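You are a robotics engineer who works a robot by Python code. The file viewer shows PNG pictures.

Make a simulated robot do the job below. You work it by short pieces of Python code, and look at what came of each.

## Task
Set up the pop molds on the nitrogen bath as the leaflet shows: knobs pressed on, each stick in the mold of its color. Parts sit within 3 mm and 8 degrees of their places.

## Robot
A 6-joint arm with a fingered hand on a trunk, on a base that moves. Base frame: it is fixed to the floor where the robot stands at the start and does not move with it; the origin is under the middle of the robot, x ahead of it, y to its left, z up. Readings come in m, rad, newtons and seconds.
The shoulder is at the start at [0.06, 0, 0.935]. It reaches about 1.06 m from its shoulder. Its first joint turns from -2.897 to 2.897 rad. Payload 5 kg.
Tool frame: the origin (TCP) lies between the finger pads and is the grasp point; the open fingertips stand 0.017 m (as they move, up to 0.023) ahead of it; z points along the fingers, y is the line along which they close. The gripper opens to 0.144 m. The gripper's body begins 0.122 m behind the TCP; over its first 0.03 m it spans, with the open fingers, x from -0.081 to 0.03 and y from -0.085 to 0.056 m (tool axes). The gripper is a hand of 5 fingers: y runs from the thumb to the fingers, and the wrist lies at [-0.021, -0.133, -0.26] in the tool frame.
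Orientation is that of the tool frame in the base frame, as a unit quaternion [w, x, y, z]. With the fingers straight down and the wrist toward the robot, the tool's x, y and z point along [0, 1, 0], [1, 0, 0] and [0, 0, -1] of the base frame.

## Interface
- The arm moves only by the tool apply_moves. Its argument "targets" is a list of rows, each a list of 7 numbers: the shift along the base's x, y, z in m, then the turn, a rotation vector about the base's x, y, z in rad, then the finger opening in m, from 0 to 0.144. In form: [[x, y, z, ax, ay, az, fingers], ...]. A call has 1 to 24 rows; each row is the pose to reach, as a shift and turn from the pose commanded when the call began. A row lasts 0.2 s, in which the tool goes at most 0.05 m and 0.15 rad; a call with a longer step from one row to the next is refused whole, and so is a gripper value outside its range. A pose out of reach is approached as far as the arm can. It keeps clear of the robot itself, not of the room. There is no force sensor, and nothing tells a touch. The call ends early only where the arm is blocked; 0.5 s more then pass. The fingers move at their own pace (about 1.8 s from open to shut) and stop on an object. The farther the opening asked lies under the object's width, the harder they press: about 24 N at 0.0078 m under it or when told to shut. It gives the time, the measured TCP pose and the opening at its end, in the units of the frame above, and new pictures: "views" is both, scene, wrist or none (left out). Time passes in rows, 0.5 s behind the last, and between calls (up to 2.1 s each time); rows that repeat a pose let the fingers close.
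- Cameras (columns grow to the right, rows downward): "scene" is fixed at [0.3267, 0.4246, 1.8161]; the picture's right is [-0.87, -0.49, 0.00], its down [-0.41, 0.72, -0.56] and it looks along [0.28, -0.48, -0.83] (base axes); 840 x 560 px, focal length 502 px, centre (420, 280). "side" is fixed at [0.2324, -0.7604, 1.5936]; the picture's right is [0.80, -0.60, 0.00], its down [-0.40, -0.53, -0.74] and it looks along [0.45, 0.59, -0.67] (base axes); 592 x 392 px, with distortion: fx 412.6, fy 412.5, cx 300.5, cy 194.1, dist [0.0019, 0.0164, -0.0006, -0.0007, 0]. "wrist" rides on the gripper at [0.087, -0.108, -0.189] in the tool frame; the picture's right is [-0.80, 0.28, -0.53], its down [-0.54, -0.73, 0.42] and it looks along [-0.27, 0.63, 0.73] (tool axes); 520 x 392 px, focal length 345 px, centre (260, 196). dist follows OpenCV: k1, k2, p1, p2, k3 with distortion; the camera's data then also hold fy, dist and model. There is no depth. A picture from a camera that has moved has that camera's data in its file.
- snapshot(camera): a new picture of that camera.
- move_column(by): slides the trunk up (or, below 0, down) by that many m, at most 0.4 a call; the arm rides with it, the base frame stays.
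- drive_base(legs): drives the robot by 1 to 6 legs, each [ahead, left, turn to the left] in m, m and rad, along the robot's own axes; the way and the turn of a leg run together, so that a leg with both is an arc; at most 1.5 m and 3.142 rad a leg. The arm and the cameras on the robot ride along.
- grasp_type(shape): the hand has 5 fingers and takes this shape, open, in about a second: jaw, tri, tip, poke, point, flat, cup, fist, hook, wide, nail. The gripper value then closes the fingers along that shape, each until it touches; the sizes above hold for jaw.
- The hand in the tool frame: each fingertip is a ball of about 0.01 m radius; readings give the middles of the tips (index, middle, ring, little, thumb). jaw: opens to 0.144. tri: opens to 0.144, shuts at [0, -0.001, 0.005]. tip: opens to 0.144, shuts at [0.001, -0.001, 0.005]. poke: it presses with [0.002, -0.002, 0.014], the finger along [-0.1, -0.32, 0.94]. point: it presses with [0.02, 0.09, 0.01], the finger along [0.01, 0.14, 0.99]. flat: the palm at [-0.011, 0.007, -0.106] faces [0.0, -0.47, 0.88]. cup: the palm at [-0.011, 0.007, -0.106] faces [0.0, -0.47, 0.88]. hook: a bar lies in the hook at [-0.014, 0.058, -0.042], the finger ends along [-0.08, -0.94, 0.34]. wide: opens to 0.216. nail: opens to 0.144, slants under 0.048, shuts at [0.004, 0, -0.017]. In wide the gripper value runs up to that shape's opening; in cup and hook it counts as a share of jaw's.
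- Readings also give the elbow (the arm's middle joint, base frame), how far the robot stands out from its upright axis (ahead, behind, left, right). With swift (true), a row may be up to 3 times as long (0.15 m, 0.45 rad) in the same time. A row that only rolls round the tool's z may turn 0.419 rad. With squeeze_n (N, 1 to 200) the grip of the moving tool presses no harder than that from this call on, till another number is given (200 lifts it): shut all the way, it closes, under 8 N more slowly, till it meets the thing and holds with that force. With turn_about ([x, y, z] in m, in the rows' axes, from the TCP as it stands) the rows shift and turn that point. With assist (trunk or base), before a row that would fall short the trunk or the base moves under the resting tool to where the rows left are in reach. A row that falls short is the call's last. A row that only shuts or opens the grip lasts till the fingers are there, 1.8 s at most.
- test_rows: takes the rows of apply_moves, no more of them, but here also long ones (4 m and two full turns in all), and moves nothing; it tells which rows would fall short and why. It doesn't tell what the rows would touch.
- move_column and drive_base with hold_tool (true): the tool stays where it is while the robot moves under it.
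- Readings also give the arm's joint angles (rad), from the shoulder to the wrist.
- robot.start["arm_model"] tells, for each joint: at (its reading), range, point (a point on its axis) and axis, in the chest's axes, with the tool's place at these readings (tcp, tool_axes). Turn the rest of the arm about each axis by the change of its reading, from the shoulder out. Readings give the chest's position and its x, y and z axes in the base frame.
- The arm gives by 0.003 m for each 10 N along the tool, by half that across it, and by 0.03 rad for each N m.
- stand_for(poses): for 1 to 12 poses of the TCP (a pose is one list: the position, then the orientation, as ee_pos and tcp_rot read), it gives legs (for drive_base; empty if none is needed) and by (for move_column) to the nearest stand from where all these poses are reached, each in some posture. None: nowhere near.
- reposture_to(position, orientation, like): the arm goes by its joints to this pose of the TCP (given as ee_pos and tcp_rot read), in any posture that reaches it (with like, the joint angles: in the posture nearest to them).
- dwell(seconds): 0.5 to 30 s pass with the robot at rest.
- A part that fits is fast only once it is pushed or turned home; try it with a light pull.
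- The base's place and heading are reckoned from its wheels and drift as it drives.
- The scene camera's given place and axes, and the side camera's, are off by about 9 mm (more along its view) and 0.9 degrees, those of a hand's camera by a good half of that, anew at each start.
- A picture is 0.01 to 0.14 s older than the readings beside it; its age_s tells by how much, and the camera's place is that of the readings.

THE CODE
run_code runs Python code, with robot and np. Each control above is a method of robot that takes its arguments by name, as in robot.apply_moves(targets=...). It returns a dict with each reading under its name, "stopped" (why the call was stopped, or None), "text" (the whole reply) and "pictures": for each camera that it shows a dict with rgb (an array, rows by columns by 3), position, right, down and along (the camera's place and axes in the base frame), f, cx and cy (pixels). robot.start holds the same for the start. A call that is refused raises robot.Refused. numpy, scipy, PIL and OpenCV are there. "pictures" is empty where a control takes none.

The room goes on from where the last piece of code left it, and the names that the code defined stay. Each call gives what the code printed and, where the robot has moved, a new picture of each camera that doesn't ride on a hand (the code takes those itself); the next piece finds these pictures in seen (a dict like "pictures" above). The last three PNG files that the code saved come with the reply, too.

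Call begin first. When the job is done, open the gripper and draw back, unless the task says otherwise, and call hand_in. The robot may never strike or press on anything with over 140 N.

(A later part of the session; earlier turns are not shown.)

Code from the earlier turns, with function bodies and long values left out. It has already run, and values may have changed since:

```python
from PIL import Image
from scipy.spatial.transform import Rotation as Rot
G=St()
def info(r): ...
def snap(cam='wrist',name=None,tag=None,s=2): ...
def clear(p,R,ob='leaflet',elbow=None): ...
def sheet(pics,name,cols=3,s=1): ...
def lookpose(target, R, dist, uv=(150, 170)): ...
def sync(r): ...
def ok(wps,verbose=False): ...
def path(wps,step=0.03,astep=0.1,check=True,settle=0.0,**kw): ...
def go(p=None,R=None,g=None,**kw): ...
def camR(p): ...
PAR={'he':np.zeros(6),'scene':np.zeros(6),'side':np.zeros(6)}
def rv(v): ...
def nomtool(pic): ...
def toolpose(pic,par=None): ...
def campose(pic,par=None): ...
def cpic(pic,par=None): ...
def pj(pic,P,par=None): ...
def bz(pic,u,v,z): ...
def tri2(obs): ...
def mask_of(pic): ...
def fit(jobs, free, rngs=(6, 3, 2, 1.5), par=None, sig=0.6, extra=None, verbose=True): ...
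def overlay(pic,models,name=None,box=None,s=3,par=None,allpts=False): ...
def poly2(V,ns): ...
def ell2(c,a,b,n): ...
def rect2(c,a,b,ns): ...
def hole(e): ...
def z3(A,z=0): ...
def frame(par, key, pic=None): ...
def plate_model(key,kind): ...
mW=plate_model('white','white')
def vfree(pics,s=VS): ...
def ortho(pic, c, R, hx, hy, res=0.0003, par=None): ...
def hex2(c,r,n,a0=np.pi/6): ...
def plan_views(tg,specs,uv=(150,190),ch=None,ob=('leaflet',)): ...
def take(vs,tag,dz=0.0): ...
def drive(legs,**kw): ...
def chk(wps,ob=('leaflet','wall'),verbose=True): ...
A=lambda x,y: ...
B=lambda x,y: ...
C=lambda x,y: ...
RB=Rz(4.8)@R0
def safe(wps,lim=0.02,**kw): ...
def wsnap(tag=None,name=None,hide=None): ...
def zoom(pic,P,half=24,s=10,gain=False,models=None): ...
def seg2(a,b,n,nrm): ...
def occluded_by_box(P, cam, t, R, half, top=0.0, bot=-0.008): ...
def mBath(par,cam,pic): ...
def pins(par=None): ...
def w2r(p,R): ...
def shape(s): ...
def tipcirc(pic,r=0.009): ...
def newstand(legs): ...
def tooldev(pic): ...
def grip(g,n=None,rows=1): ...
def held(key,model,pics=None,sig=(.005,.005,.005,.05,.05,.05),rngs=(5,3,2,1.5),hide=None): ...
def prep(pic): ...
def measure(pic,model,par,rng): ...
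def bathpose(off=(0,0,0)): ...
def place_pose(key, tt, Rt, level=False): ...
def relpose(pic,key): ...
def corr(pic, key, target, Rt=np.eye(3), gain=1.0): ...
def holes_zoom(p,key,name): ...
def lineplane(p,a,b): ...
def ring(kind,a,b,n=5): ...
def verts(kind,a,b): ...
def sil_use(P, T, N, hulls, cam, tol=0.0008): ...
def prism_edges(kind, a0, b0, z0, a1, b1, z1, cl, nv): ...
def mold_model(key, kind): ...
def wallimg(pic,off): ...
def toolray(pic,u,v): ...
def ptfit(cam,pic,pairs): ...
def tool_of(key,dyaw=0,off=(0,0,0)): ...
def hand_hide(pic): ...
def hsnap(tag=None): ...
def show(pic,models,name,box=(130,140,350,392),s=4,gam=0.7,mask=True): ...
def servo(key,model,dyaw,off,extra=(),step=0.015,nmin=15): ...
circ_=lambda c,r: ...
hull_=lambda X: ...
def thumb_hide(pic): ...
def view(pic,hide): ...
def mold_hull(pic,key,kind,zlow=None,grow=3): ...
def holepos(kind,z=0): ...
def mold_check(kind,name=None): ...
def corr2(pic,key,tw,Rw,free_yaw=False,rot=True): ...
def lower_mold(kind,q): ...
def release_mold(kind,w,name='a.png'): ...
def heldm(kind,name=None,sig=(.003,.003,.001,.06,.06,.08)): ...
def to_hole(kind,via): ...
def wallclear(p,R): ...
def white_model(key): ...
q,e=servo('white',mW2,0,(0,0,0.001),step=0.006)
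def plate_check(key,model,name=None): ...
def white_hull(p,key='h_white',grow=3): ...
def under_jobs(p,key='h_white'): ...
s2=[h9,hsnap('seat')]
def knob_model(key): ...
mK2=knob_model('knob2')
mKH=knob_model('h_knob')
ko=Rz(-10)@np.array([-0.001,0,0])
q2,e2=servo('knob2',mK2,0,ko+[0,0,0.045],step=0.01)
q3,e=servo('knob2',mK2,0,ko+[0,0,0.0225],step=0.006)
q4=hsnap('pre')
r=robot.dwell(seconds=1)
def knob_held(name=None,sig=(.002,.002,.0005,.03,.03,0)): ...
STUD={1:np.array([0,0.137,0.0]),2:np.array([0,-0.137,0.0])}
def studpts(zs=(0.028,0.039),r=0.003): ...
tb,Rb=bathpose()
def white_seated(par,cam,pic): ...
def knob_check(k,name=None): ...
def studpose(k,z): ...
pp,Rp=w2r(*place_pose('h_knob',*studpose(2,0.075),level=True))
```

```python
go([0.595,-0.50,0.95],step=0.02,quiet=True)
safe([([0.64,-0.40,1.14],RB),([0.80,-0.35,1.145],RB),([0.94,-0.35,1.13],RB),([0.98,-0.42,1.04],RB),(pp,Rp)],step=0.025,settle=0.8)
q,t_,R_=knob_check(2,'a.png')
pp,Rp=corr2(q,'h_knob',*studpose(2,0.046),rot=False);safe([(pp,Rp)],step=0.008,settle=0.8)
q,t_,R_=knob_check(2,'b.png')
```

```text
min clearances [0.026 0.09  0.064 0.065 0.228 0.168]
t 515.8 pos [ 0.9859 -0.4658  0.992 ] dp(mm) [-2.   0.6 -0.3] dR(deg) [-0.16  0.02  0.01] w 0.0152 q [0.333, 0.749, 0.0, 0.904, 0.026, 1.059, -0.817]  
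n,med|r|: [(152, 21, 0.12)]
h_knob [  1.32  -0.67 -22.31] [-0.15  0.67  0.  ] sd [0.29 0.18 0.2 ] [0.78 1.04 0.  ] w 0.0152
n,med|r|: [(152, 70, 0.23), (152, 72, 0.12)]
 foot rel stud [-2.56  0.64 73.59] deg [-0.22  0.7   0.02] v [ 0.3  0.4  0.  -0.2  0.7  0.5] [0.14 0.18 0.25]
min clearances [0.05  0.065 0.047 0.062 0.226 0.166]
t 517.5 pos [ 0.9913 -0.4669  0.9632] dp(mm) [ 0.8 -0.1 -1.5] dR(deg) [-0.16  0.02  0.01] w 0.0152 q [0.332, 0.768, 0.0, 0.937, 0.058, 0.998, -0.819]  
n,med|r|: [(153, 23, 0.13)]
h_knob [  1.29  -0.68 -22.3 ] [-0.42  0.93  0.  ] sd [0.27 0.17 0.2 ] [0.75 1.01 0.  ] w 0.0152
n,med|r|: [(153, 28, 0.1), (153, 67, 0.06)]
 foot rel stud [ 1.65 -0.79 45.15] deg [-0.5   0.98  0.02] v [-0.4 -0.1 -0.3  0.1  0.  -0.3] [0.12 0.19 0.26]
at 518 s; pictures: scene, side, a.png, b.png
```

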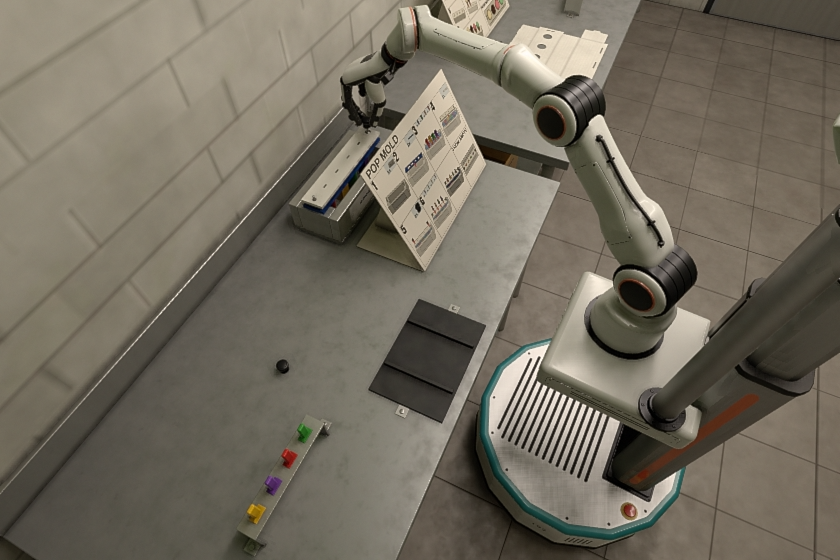

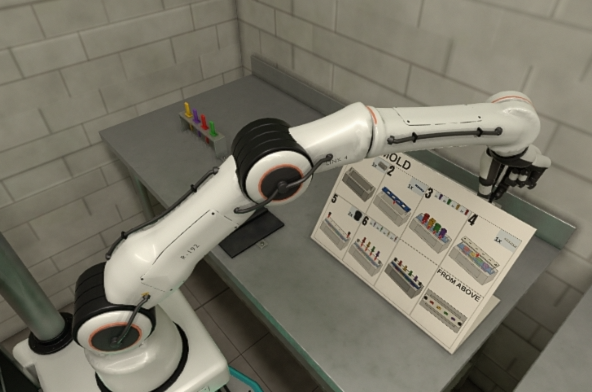

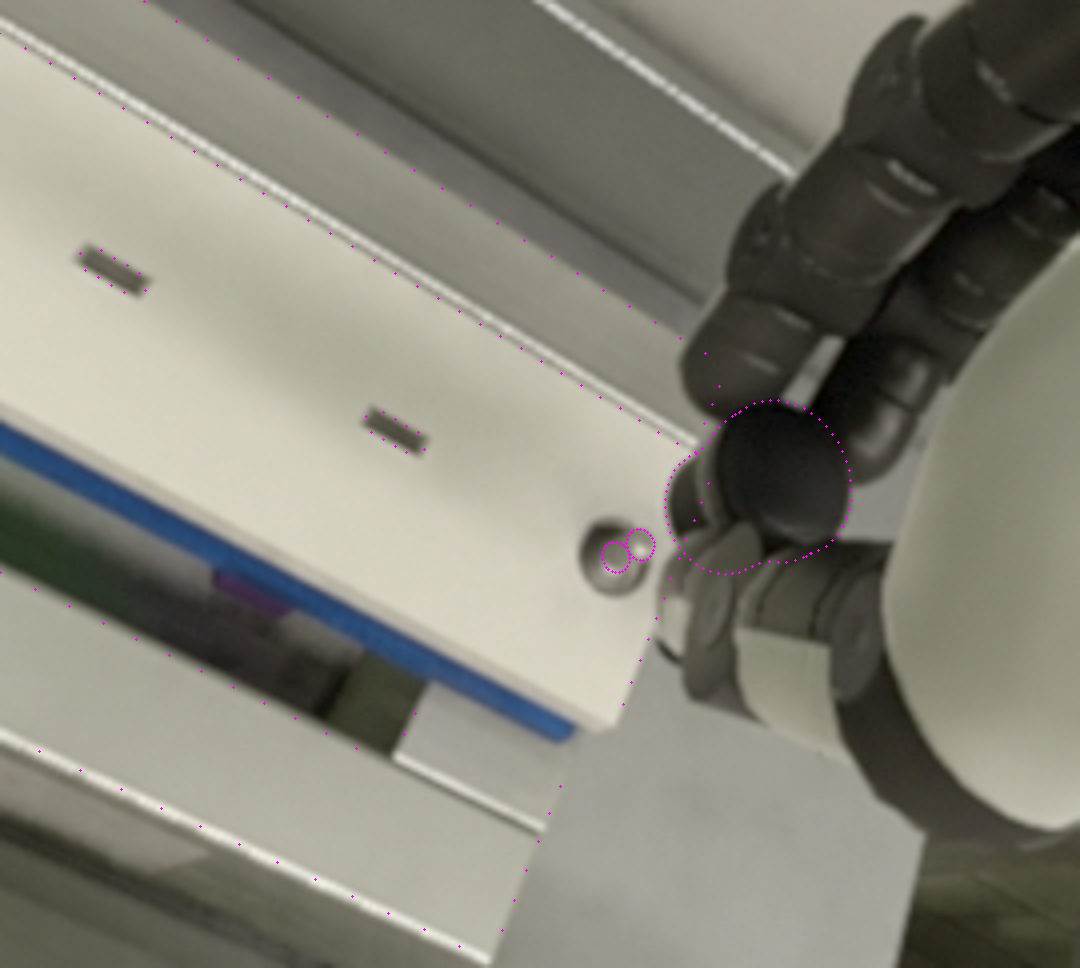

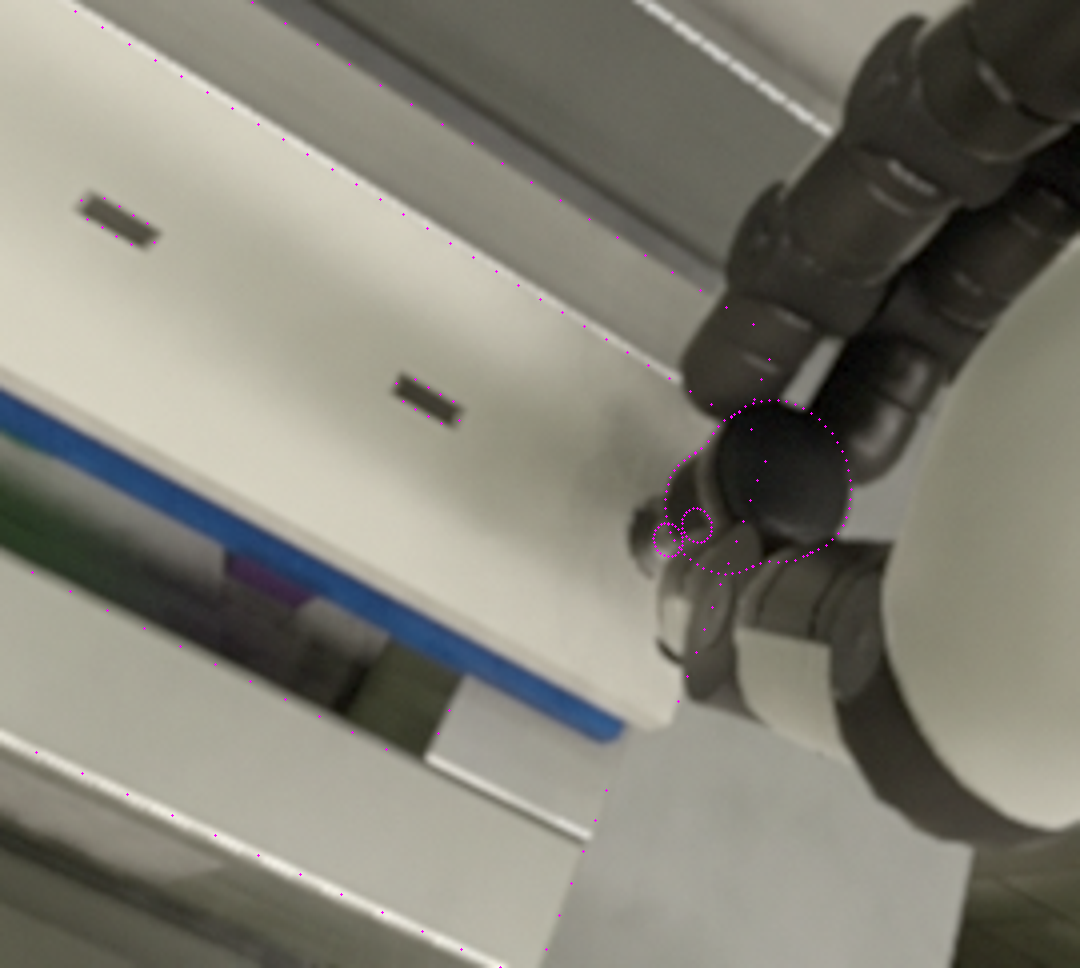

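```python
def trim(check,key,target,q,t_,tol=0.0004,n=5,ztol=0.001,zt=None):
    for i in range(n):
        if np.abs(t_[:2]).max()<tol and (zt is None or abs(t_[2]-zt)<ztol): break
        pp,Rp=corr2(q,key,*target,rot=False);go(pp,Rp,step=0.003,settle=0.6,quiet=True)
        q,t_,R_=check()
    return q,t_
q,t_=trim(lambda:knob_check(2),'h_knob',studpose(2,0.043),q,t_,zt=0.043)
```

```text
n,med|r|: [(154, 19, 0.14)]
h_knob [  1.27  -0.69 -22.28] [-0.48  1.12  0.  ] sd [0.31 0.2  0.2 ] [0.75 1.02 0.  ] w 0.0152
n,med|r|: [(154, 59, 1.03), (154, 67, 0.1)]
 foot rel stud [-0.18 -0.13 43.15] deg [-0.61  1.12  0.  ] v [ 0.2 -0.6 -0.3  0.2 -0.2 -0.5] [0.12 0.17 0.25]
at 518 s; pictures: scene, side
```

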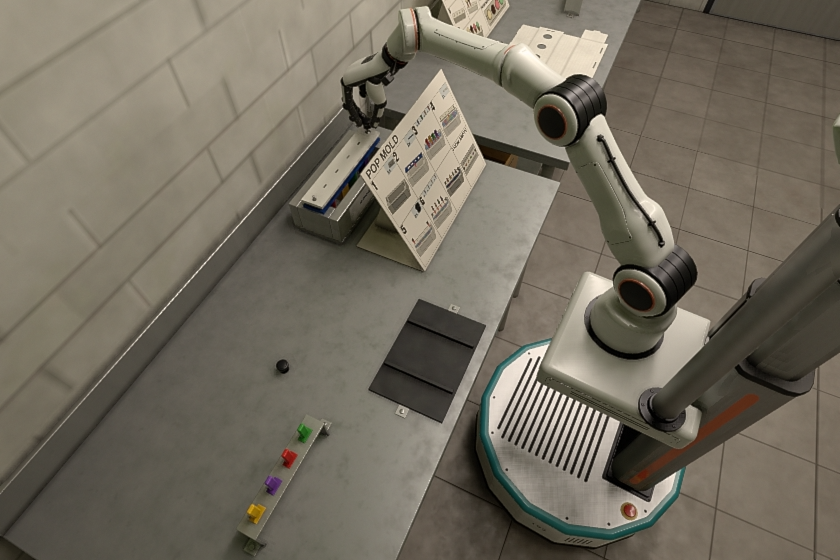

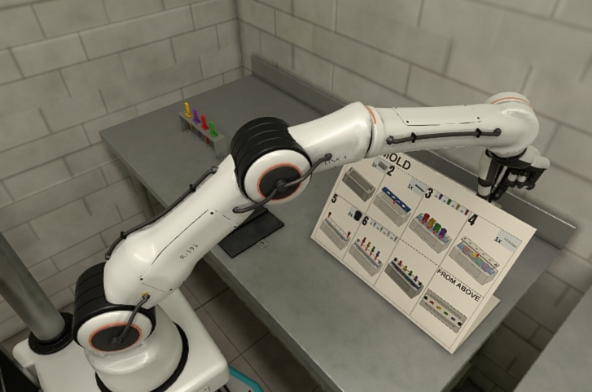

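```python
_ws=white_seated
def white_seated(par,cam,pic):
    P,T,N,use,col,th=_ws(par,cam,pic)
    if not pic.get('faredge'): use=use.copy();use[12:72]=False
    return P,T,N,use,col,th
q,t_,R_=knob_check(2)
q,t_=trim(lambda:knob_check(2),'h_knob',studpose(2,0.043),q,t_,zt=0.043)
for dz in (0.004,0.003):
    go(G.p+[0,0,-dz],step=0.0015,settle=0.6);q,t_,R_=knob_check(2,'a.png')
    if np.abs(t_[:2]).max()>0.0012: break
```

```text
n,med|r|: [(155, 19, 0.12)]
h_knob [  1.24  -0.68 -22.27] [-0.47  1.26  0.  ] sd [0.31 0.2  0.2 ] [0.75 1.02 0.  ] w 0.0152
n,med|r|: [(155, 26, 0.07), (155, 67, 0.08)]
 foot rel stud [-0.23 -0.09 43.38] deg [-0.6   1.28  0.  ] v [ 0.2 -0.6 -0.1  0.2  0.2 -0.5] [0.12 0.17 0.25]
t 519.7 pos [ 0.9886 -0.4659  0.9583] dp(mm) [-0.2  0.3 -0.3] dR(deg) [-0.16  0.02  0.01] w 0.0152 q [0.332, 0.761, 0.0, 0.963, 0.068, 0.979, -0.82]  
n,med|r|: [(156, 18, 0.06)]
h_knob [  1.26  -0.72 -22.26] [-0.36  1.33  0.  ] sd [0.32 0.2  0.2 ] [0.74 1.02 0.  ] w 0.0152
n,med|r|: [(156, 26, 0.07), (156, 67, 0.07)]
 foot rel stud [-0.27  0.42 40.22] deg [-0.5   1.38 -0.03] v [ 0.2  0.1 -0.5  0.1  0.1 -0.3] [0.11 0.18 0.25]
t 520.8 pos [ 0.9889 -0.4657  0.954 ] dp(mm) [ 0.1  0.5 -1.6] dR(deg) [-0.16  0.02  0.01] w 0.0152 q [0.332, 0.766, 0.0, 0.965, 0.072, 0.97, -0.82]  
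n,med|r|: [(157, 20, 0.13)]
h_knob [  1.09  -0.64 -22.26] [0.05 1.51 0.  ] sd [0.34 0.19 0.2 ] [0.79 1.03 0.  ] w 0.0152
n,med|r|: [(157, 25, 0.07), (157, 67, 0.07)]
 foot rel stud [ 0.47  0.19 36.42] deg [-0.05  1.52  0.02] v [ 0.1  0.1 -0.8  0.   0.5 -0.6] [0.11 0.17 0.25]
at 521 s; pictures: scene, side, a.png
```

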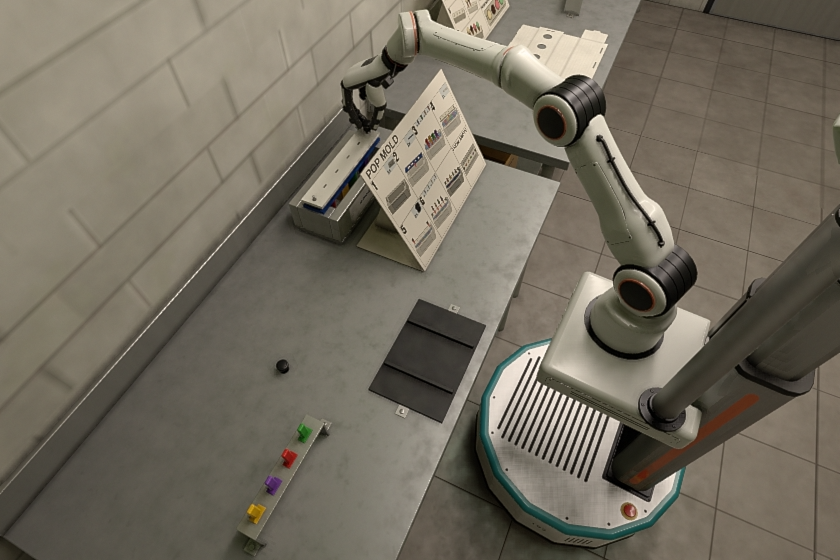

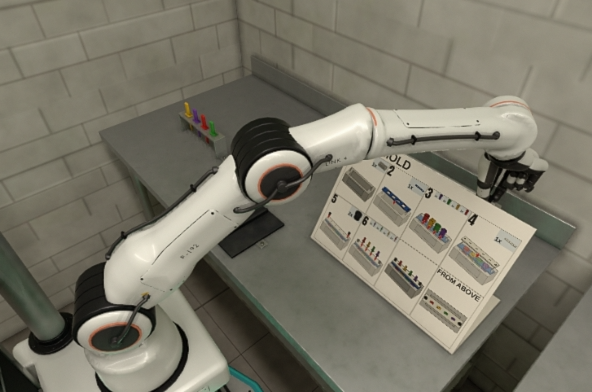

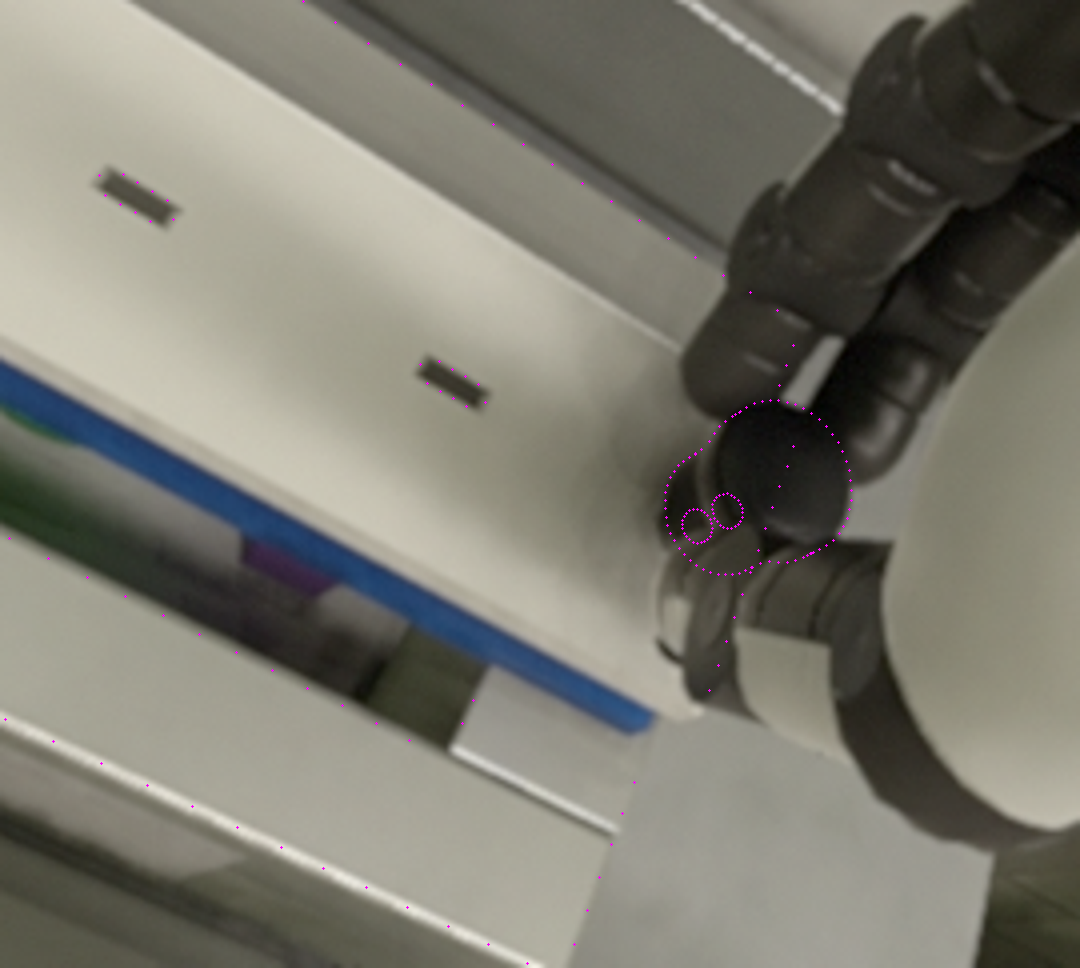

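```python
def knob_check(k,name=None,zs=0.0002):
    q,qm=knob_held(sig=(.0015,.0015,zs,.02,.02,0));q['occ']=['blue','white']
    t,R=frame(PAR,'h_knob',q);V=np.vstack([z3(verts('red',.014,.014),z) for z in (0,0.023)]);kh=hull_([pj(q,V@R.T+t)+3*np.array(d) for d in((1,0),(-1,0),(0,1),(0,-1))])
    qp=view(q,q['hide']+[kh])
    SD=fit([(qp,white_seated),(qp,mBath)],vfree([q],[0.001,0.001,0.0007]+[0.0015]*3),rngs=(4,2,1.5),verbose=False)
    t,R=relpose(q,'h_knob');t=t-STUD[k];tt,_=toolpose(q)
    print(' foot rel stud',np.round(t*1000,2),'deg',np.round(np.degrees(Rot.from_matrix(R).as_rotvec()),2),'tool z - cmd',round((tt[2]-q['cp'][2])*1000,2),'tips z',[x[2] for x in np.array(q['fingertips'])[[0,1,4]]])
    if name: show(qp,[mKH,white_seated,mBath,studpts()],name,(60,150,330,392),4,0.7,False)
    return q,t,R
go(G.p+[-0.0003,0,0],quiet=True)
seq=[]
for dz in (0.003,0.003,0.003):
    go(G.p+[0,0,-dz],step=0.0015,settle=0.6,quiet=True);q,t_,R_=knob_check(2,zs=0.001);seq.append(q)
Image.fromarray(np.hstack([show(p,[],None,(205,220,305,330),5,0.55,False) for p in seq])).save('a.png')
```

```text
n,med|r|: [(158, 23, 0.2)]
h_knob [  0.74  -0.34 -22.17] [0.71 1.64 0.  ] sd [0.5  0.33 0.81] [0.85 1.09 0.  ] w 0.0152
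 foot rel stud [-0.71 -0.09 33.56] deg [0.62 1.65 0.02] tool z - cmd -2.3 tips z [np.float64(0.0055), np.float64(0.0047), np.float64(0.0046)]
n,med|r|: [(159, 20, 0.11)]
h_knob [  0.93  -0.53 -22.27] [0.93 1.7  0.  ] sd [0.53 0.33 0.81] [0.89 1.12 0.  ] w 0.0152
 foot rel stud [-0.68 -0.04 30.54] deg [0.85 1.71 0.01] tool z - cmd -2.22 tips z [np.float64(0.0055), np.float64(0.0047), np.float64(0.0046)]
n,med|r|: [(160, 20, 0.13)]
h_knob [  0.84  -0.49 -22.41] [1.22 1.67 0.  ] sd [0.5  0.34 0.82] [0.89 1.13 0.  ] w 0.0154
 foot rel stud [-0.02 -0.22 27.8 ] deg [ 1.1   1.71 -0.03] tool z - cmd -1.82 tips z [np.float64(0.0056), np.float64(0.0047), np.float64(0.005)]
at 525 s; pictures: scene, side, a.png
```

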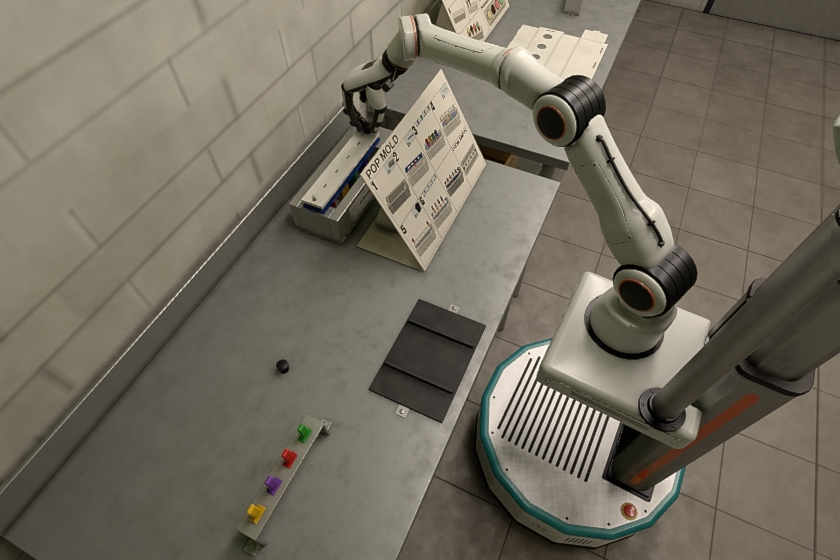

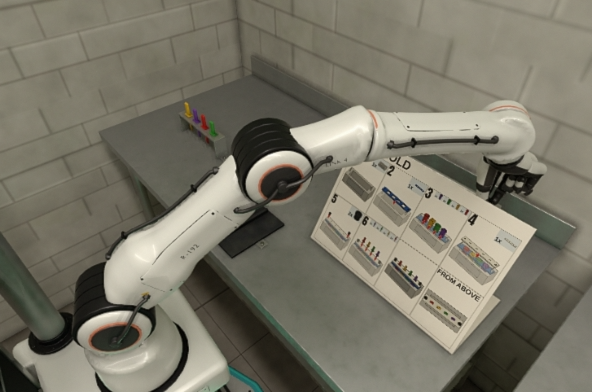

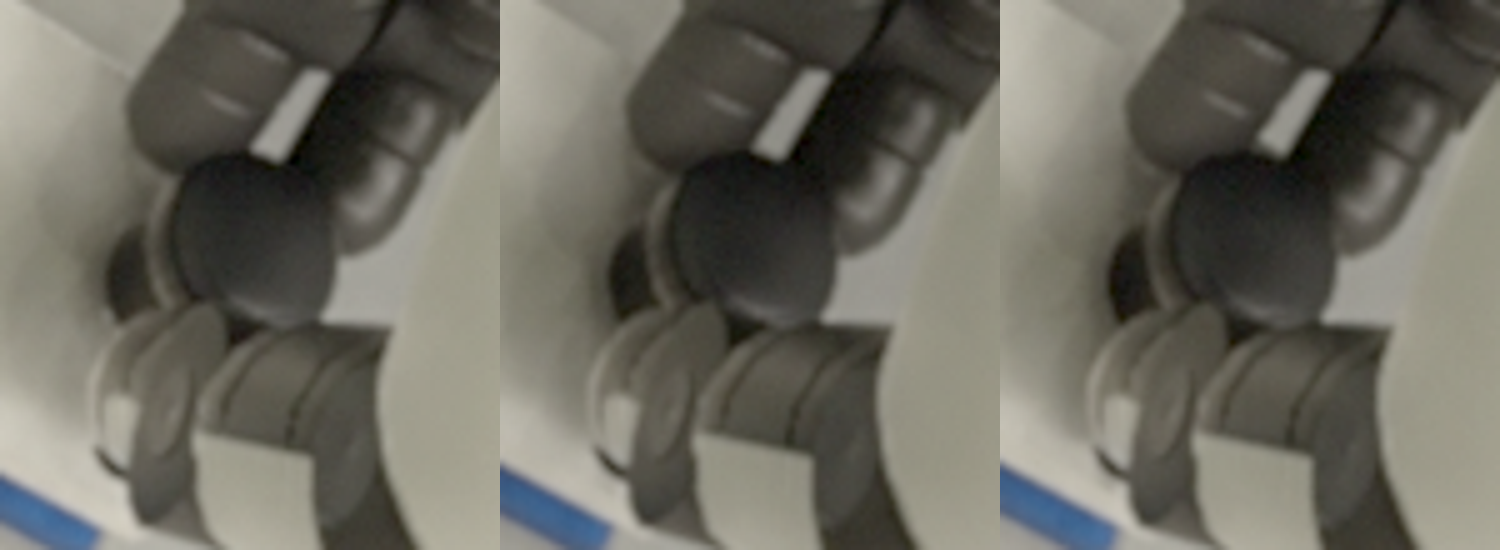

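```python
def plate_state():
    s=snap('scene');s['occ']=['blue','white'];s['faredge']=True
    return s
sA=plate_state()
grip(0.0,20,3);q,t_,R_=knob_check(2,zs=0.001);seq=[q];ss=[sA]
for dz in (0.0015,0.0015):
    go(G.p+[0,0,-dz],step=0.001,settle=0.6,quiet=True);q,t_,R_=knob_check(2,zs=0.001);seq.append(q);ss.append(plate_state())
    par=dict(PAR);qp=view(q,q['hide']);fit([(qp,white_seated)],{'white':[0,0,.001,.02,0,0]},rngs=(3,1.5),par=par,verbose=False);print(' white dz, tilt',(par['white']-PAR['white'])[2:4]*1000)
Image.fromarray(np.vstack([np.hstack([show(p,[],None,(205,220,305,330),5,0.55,False) for p in seq]),np.hstack([overlay(s,[],None,(290,120,390,220),5) for s in ss])])).save('a.png')
```

```text
w 0.0144 tips [[0.0131, 0.0173, 0.0056], [-0.0133, 0.0194, 0.0049], [-0.0354, -0.006, -0.0928], [-0.0526, -0.0073, -0.0997], [0.0008, -0.0189, 0.0033]] [ 0.0005  0.001  -0.0007]
n,med|r|: [(162, 18, 0.17)]
h_knob [  1.08  -0.65 -22.57] [1.61 1.61 0.  ] sd [0.52 0.34 0.84] [0.86 1.12 0.  ] w 0.0144
 foot rel stud [ 0.15 -0.15 27.57] deg [ 1.48  1.66 -0.02] tool z - cmd -1.89 tips z [np.float64(0.0056), np.float64(0.0049), np.float64(0.0033)]
n,med|r|: [(163, 12, 0.15)]
h_knob [  1.21  -0.78 -22.61] [2.17 1.49 0.  ] sd [0.77 0.37 0.84] [0.9  1.13 0.  ] w 0.0138
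 foot rel stud [-0.11 -0.21 27.62] deg [ 2.04  1.37 -0.01] tool z - cmd -0.3 tips z [np.float64(0.0056), np.float64(0.0051), np.float64(0.0043)]
 white dz, tilt [-0.0497 -1.2936]
n,med|r|: [(165, 12, 0.07)]
h_knob [  1.3   -0.83 -22.74] [2.28 1.49 0.  ] sd [0.66 0.36 0.85] [0.92 1.13 0.  ] w 0.0138
 foot rel stud [-0.03 -0.3  27.35] deg [ 2.17  1.31 -0.  ] tool z - cmd 1.05 tips z [np.float64(0.0056), np.float64(0.0051), np.float64(0.0043)]
 white dz, tilt [-0.0261 -0.4289]
at 528 s; pictures: scene, side, a.png
```

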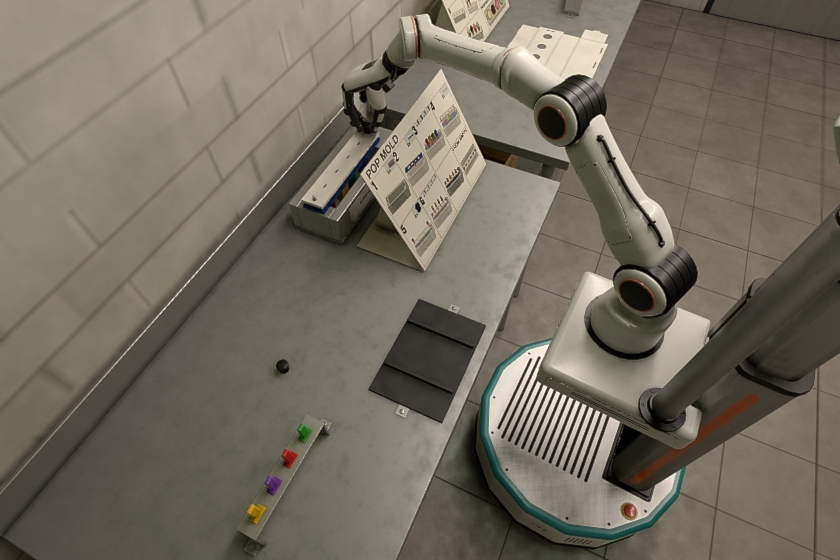

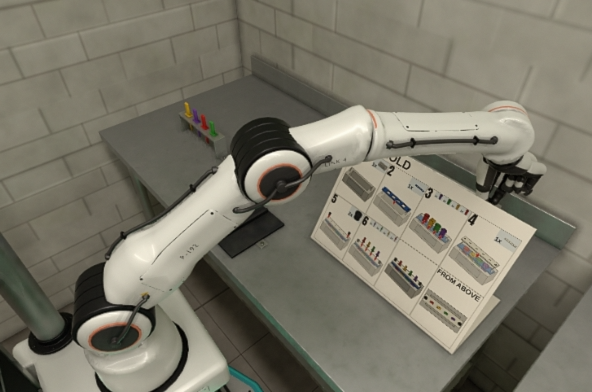

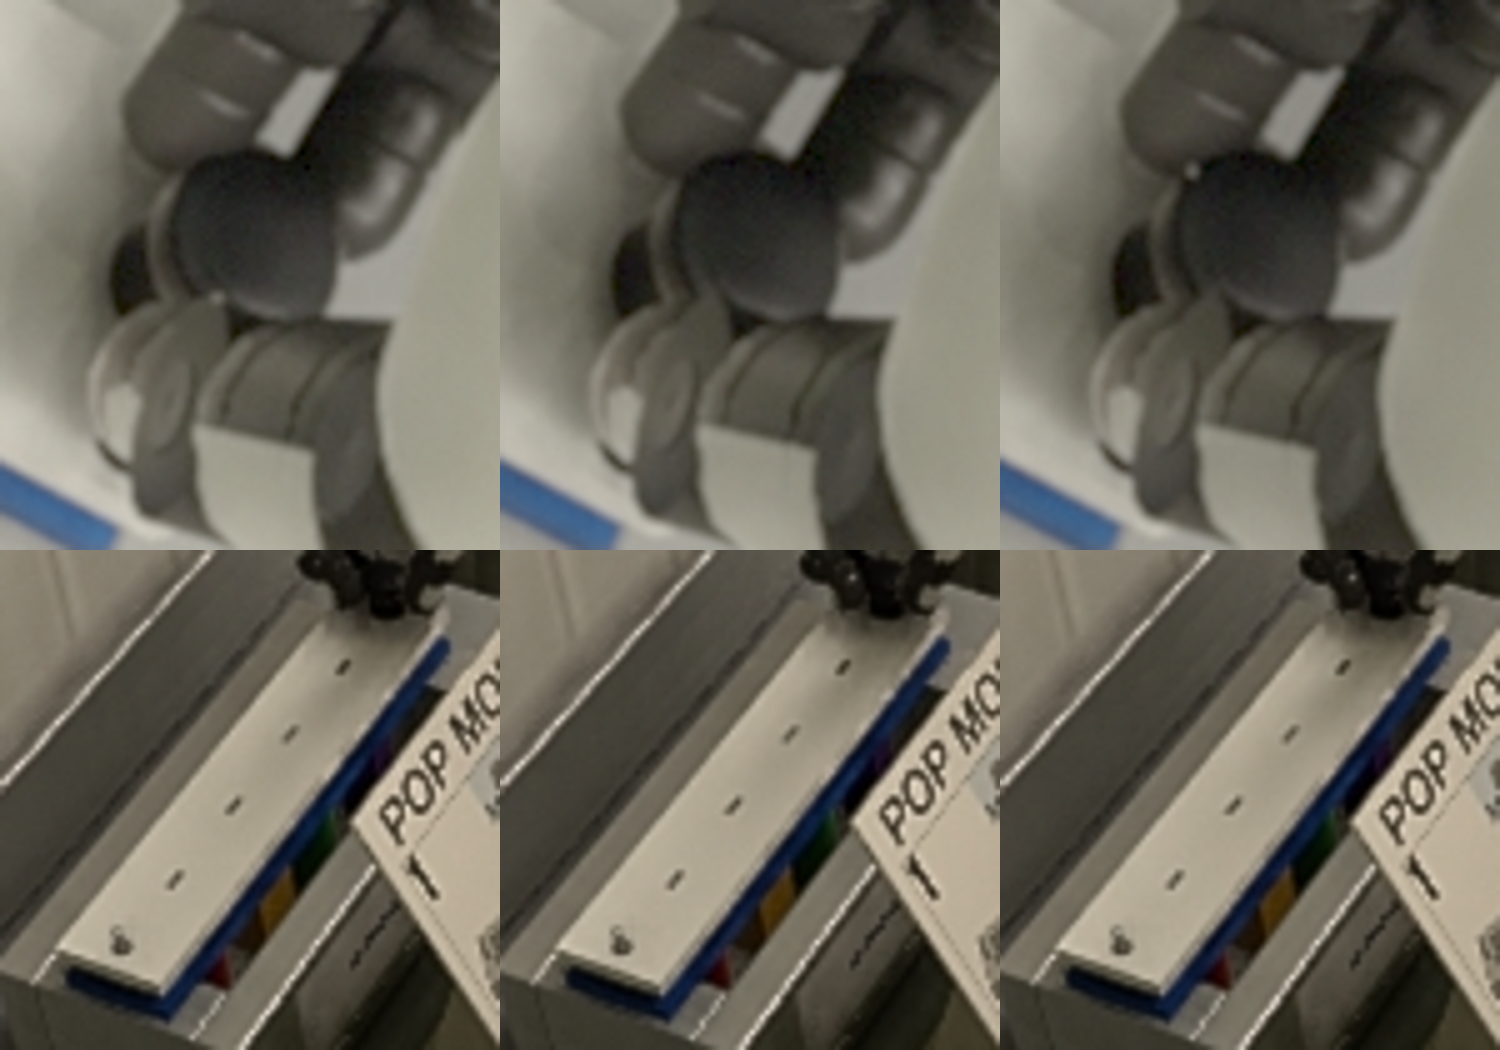

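```python
import inspect
print(G.p, PAR['knob_d'])
for dz in (0.0015,0.0015):
    go(G.p-[0,0,dz],step=0.001,settle=0.8,quiet=True)
    print(np.round((np.array(G.last['ee_pos'])-G.p)*1000,2),G.last['stopped'])
    q,t_,R_=knob_check(2,'a.png',zs=0.001)
```

```text
[ 0.9885 -0.4662  0.9436] [0.0129 0.0109 0.0218 0.017 ]
[-0.42  0.59  3.11] None
n,med|r|: [(167, 15, 0.11)]
h_knob [  1.16  -1.1  -22.76] [2.86 1.39 0.  ] sd [0.58 0.35 0.84] [0.84 1.13 0.  ] w 0.0143
 foot rel stud [-0.06 -0.33 26.87] deg [ 2.75  1.21 -0.01] tool z - cmd 2.1 tips z [np.float64(0.0056), np.float64(0.0051), np.float64(0.0043)]
[-0.72  0.19  4.61] None
n,med|r|: [(168, 17, 0.16)]
h_knob [  1.43  -1.13 -22.83] [3.03 1.37 0.  ] sd [0.54 0.34 0.84] [0.9  1.12 0.  ] w 0.0143
 foot rel stud [ 0.06 -0.4  26.72] deg [ 2.87  1.1  -0.01] tool z - cmd 3.51 tips z [np.float64(0.0056), np.float64(0.0051), np.float64(0.0043)]
at 530 s; pictures: scene, side, a.png
```

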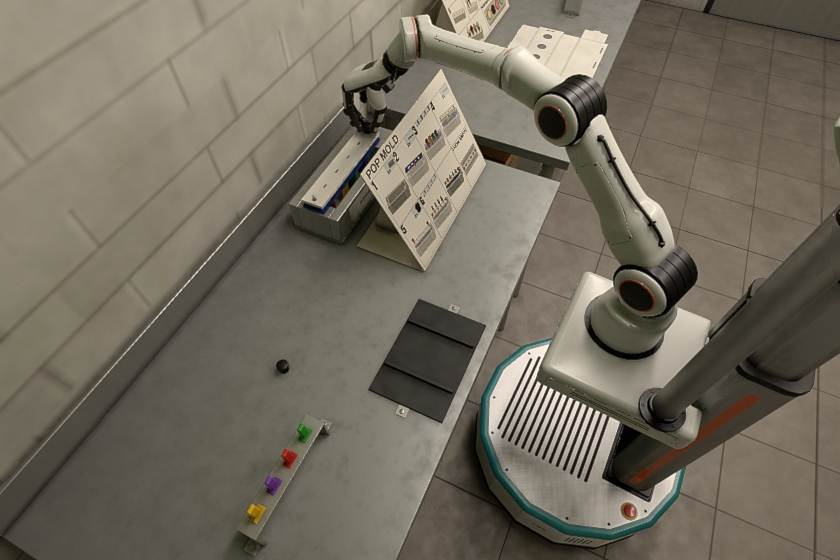

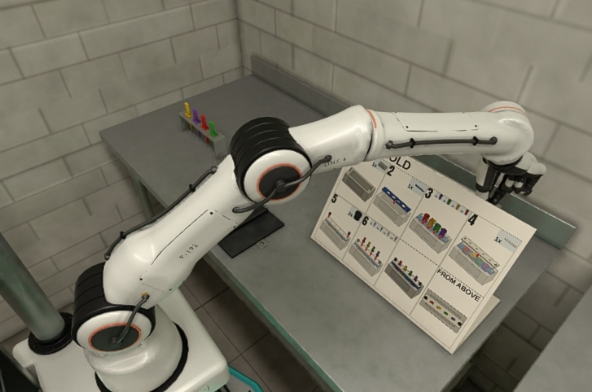

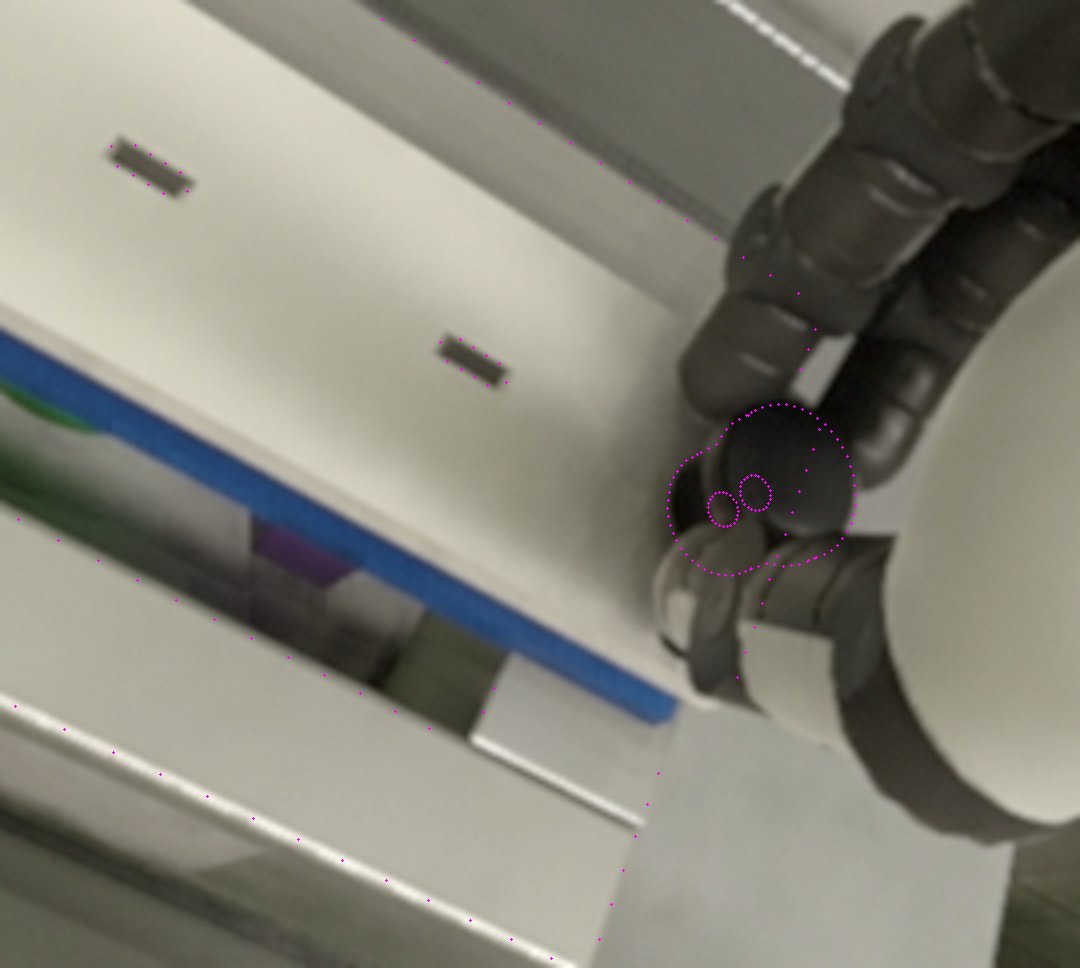

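```python
go(G.p-[0,0,0.002],step=0.001,settle=0.8,quiet=True)
print(np.round((np.array(G.last['ee_pos'])-G.p)*1000,2),G.last['ee_pos'],G.last['stopped'])
q,t_,R_=knob_check(2,None,zs=0.001)
go(G.p+[0,0,0.007],step=0.002,settle=0.8,quiet=True)
print(np.round((np.array(G.last['ee_pos'])-G.p)*1000,2),G.last['ee_pos'],G.last['stopped'])
q,t_,R_=knob_check(2,'a.png',zs=0.001)
```

```text
[-0.52  0.29  6.41] [0.988, -0.4659, 0.945] None
n,med|r|: [(169, 12, 0.1)]
h_knob [  1.38  -1.19 -22.8 ] [3.28 1.31 0.  ] sd [0.66 0.36 0.84] [0.89 1.13 0.  ] w 0.0144
 foot rel stud [ 0.29 -0.39 26.48] deg [ 3.1   1.02 -0.02] tool z - cmd 5.23 tips z [np.float64(0.0046), np.float64(0.0051), np.float64(0.0043)]
[-0.92 -0.01  0.01] [0.9876, -0.4662, 0.9456] None
n,med|r|: [(170, 16, 0.08)]
h_knob [  1.55  -0.9  -22.98] [3.25 1.27 0.  ] sd [0.51 0.34 0.86] [0.88 1.12 0.  ] w 0.0144
 foot rel stud [-0.03 -0.41 26.89] deg [3.15 1.1  0.01] tool z - cmd -1.17 tips z [np.float64(0.0062), np.float64(0.005), np.float64(0.0037)]
at 533 s; pictures: scene, side, a.png
```

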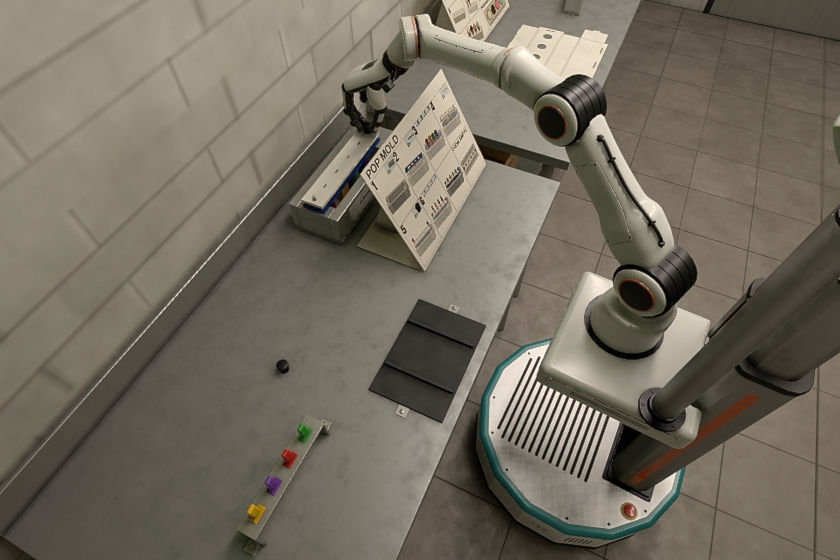

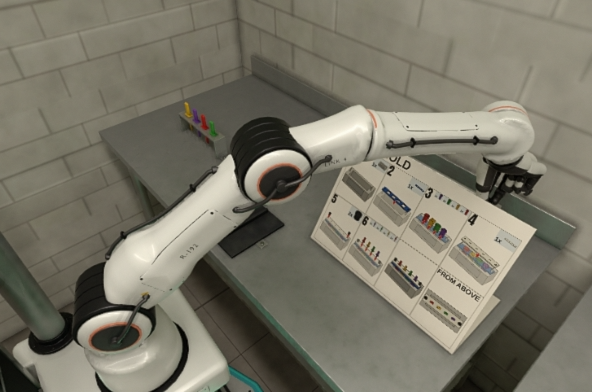

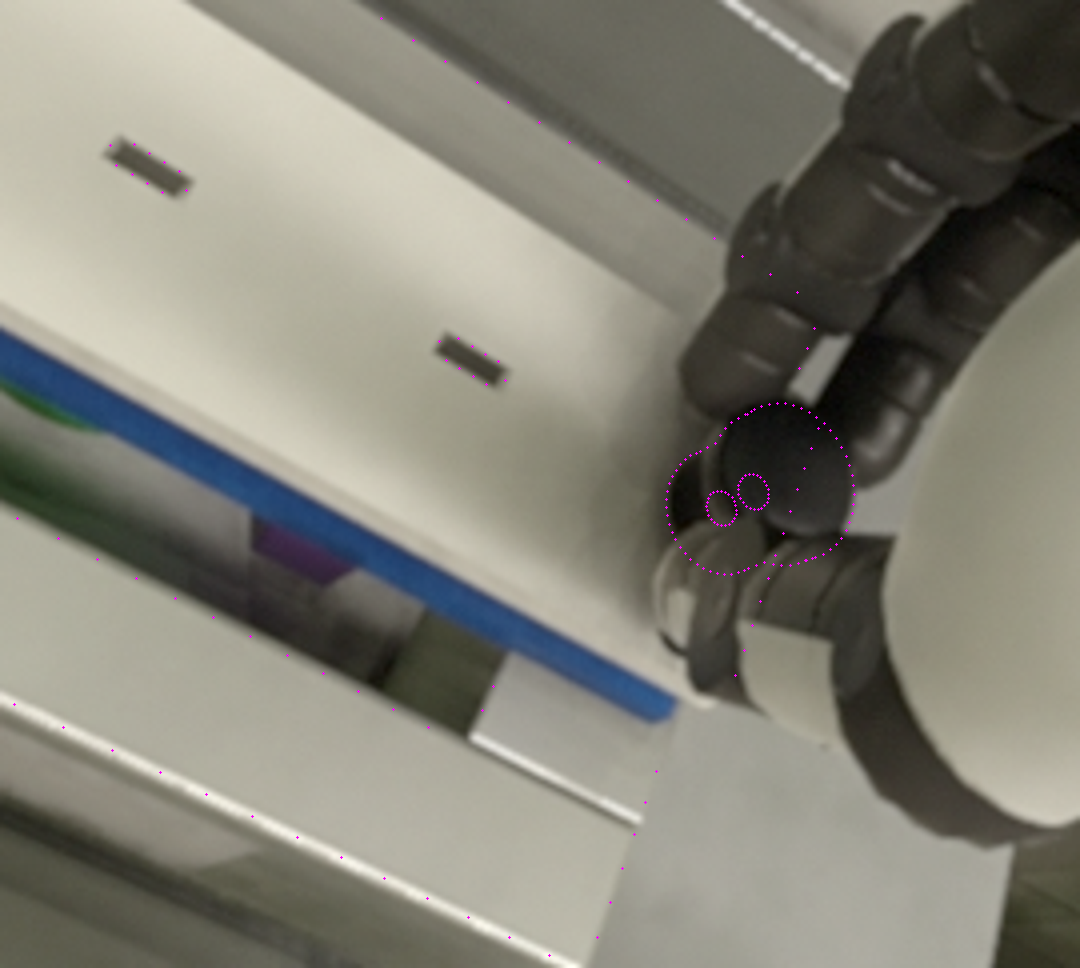

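```python
for i in range(3):
    go(G.p+[0,0,0.001],step=0.001,settle=0.8,quiet=True)
    print(np.round((np.array(G.last['ee_pos'])-G.p)*1000,2),G.last['ee_pos'],G.last['stopped'])
    q,t_,R_=knob_check(2,'a.png' if i==2 else None,zs=0.001)
```

```text
[-0.92 -0.01 -0.99] [0.9876, -0.4662, 0.9456] None
n,med|r|: [(171, 11, 0.11)]
h_knob [  1.65  -0.86 -23.  ] [3.25 1.27 0.  ] sd [0.67 0.36 0.86] [0.91 1.13 0.  ] w 0.0144
 foot rel stud [ 0.03 -0.42 26.9 ] deg [3.16 1.09 0.01] tool z - cmd -2.14 tips z [np.float64(0.0062), np.float64(0.005), np.float64(0.0037)]
[-1.02 -0.01 -1.89] [0.9875, -0.4662, 0.9457] None
n,med|r|: [(172, 13, 0.09)]
h_knob [  1.76  -0.8  -22.98] [3.4  1.22 0.  ] sd [0.59 0.35 0.86] [0.9  1.13 0.  ] w 0.0145
 foot rel stud [ 0.05 -0.22 27.  ] deg [3.4  1.14 0.03] tool z - cmd -3.05 tips z [np.float64(0.0061), np.float64(0.005), np.float64(0.0037)]
[-0.32 -0.21 -3.99] [0.9882, -0.4664, 0.9446] None
n,med|r|: [(173, 14, 0.1)]
h_knob [  1.78  -0.77 -23.15] [3.36 1.17 0.  ] sd [0.54 0.35 0.85] [0.84 1.12 0.  ] w 0.0143
 foot rel stud [ 0.11 -0.24 27.02] deg [ 3.32  1.17 -0.04] tool z - cmd -3.86 tips z [np.float64(0.0061), np.float64(0.005), np.float64(0.0037)]
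at 536 s; pictures: scene, side, a.png
```

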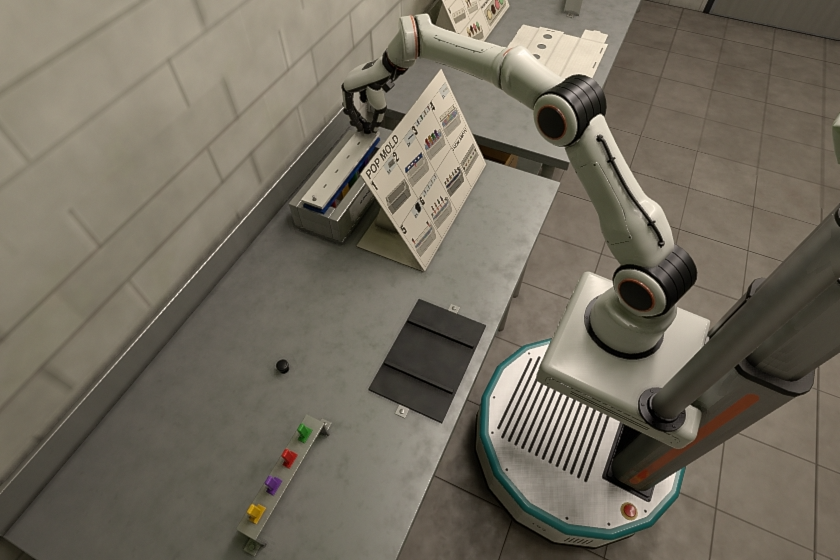

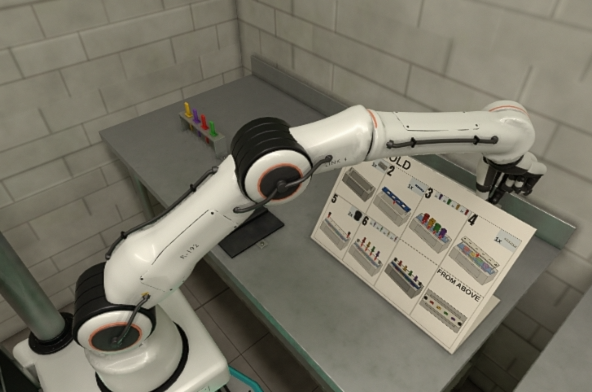

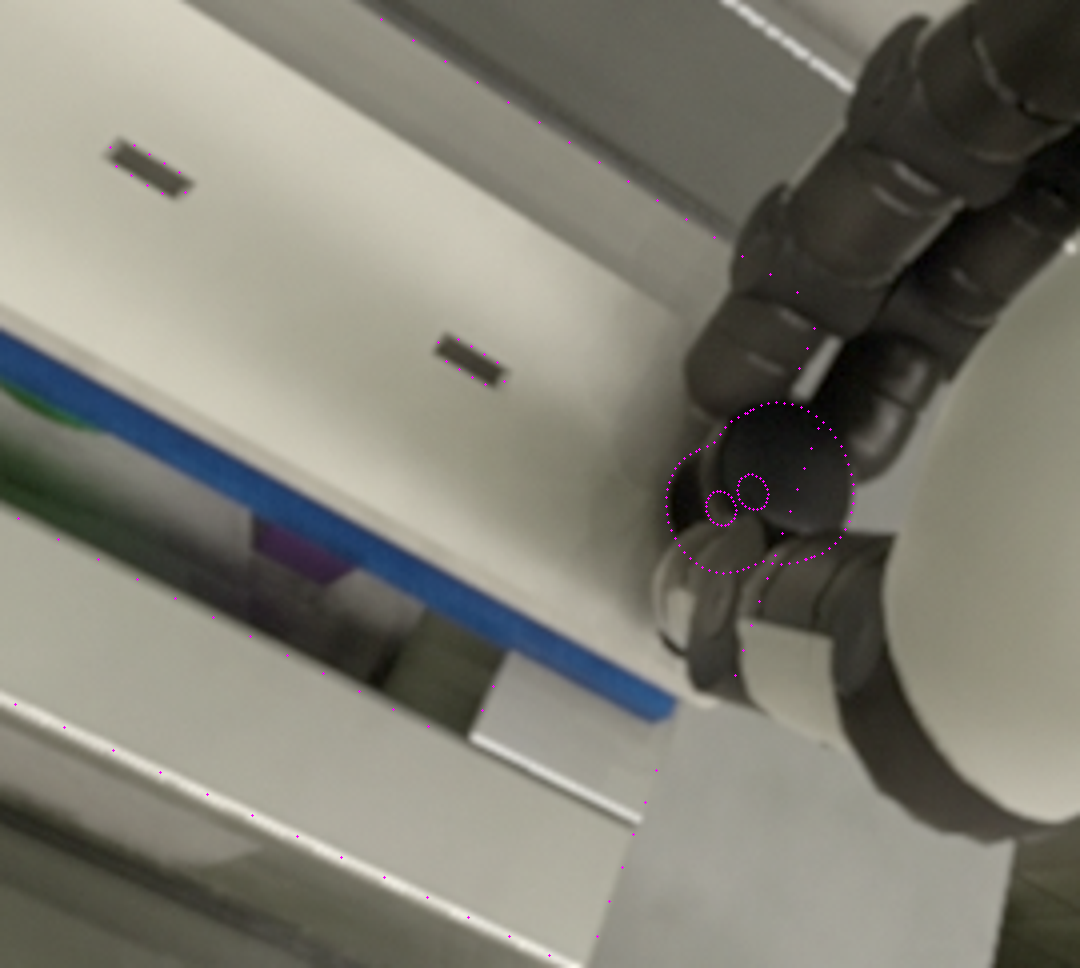

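```python
for i in range(2):
    go(G.p+[0,0,0.001],step=0.001,settle=0.8,quiet=True)
    print(np.round((np.array(G.last['ee_pos'])-G.p)*1000,2),G.last['ee_pos'],G.last['stopped'])
    q,t_,R_=knob_check(2,'a.png' if i==1 else None,zs=0.001)
    if t_[2]>0.0285: break
```

```text
[-0.52 -0.31 -4.79] [0.988, -0.4665, 0.9448] None
n,med|r|: [(174, 13, 0.1)]
h_knob [  1.95  -0.64 -23.26] [3.4  1.13 0.  ] sd [0.54 0.35 0.85] [0.9  1.13 0.  ] w 0.0141
 foot rel stud [ 0.09 -0.19 27.09] deg [ 3.36  1.14 -0.03] tool z - cmd -4.68 tips z [np.float64(0.0059), np.float64(0.005), np.float64(0.0037)]
[-0.32 -0.31 -5.59] [0.9882, -0.4665, 0.945] None
n,med|r|: [(175, 17, 0.14)]
h_knob [  1.8   -0.65 -23.5 ] [3.32 1.12 0.  ] sd [0.52 0.34 0.84] [0.88 1.12 0.  ] w 0.014
 foot rel stud [ 0.09 -0.17 27.09] deg [ 3.33  1.27 -0.03] tool z - cmd -5.44 tips z [np.float64(0.0059), np.float64(0.005), np.float64(0.0046)]
at 539 s; pictures: scene, side, a.png
```

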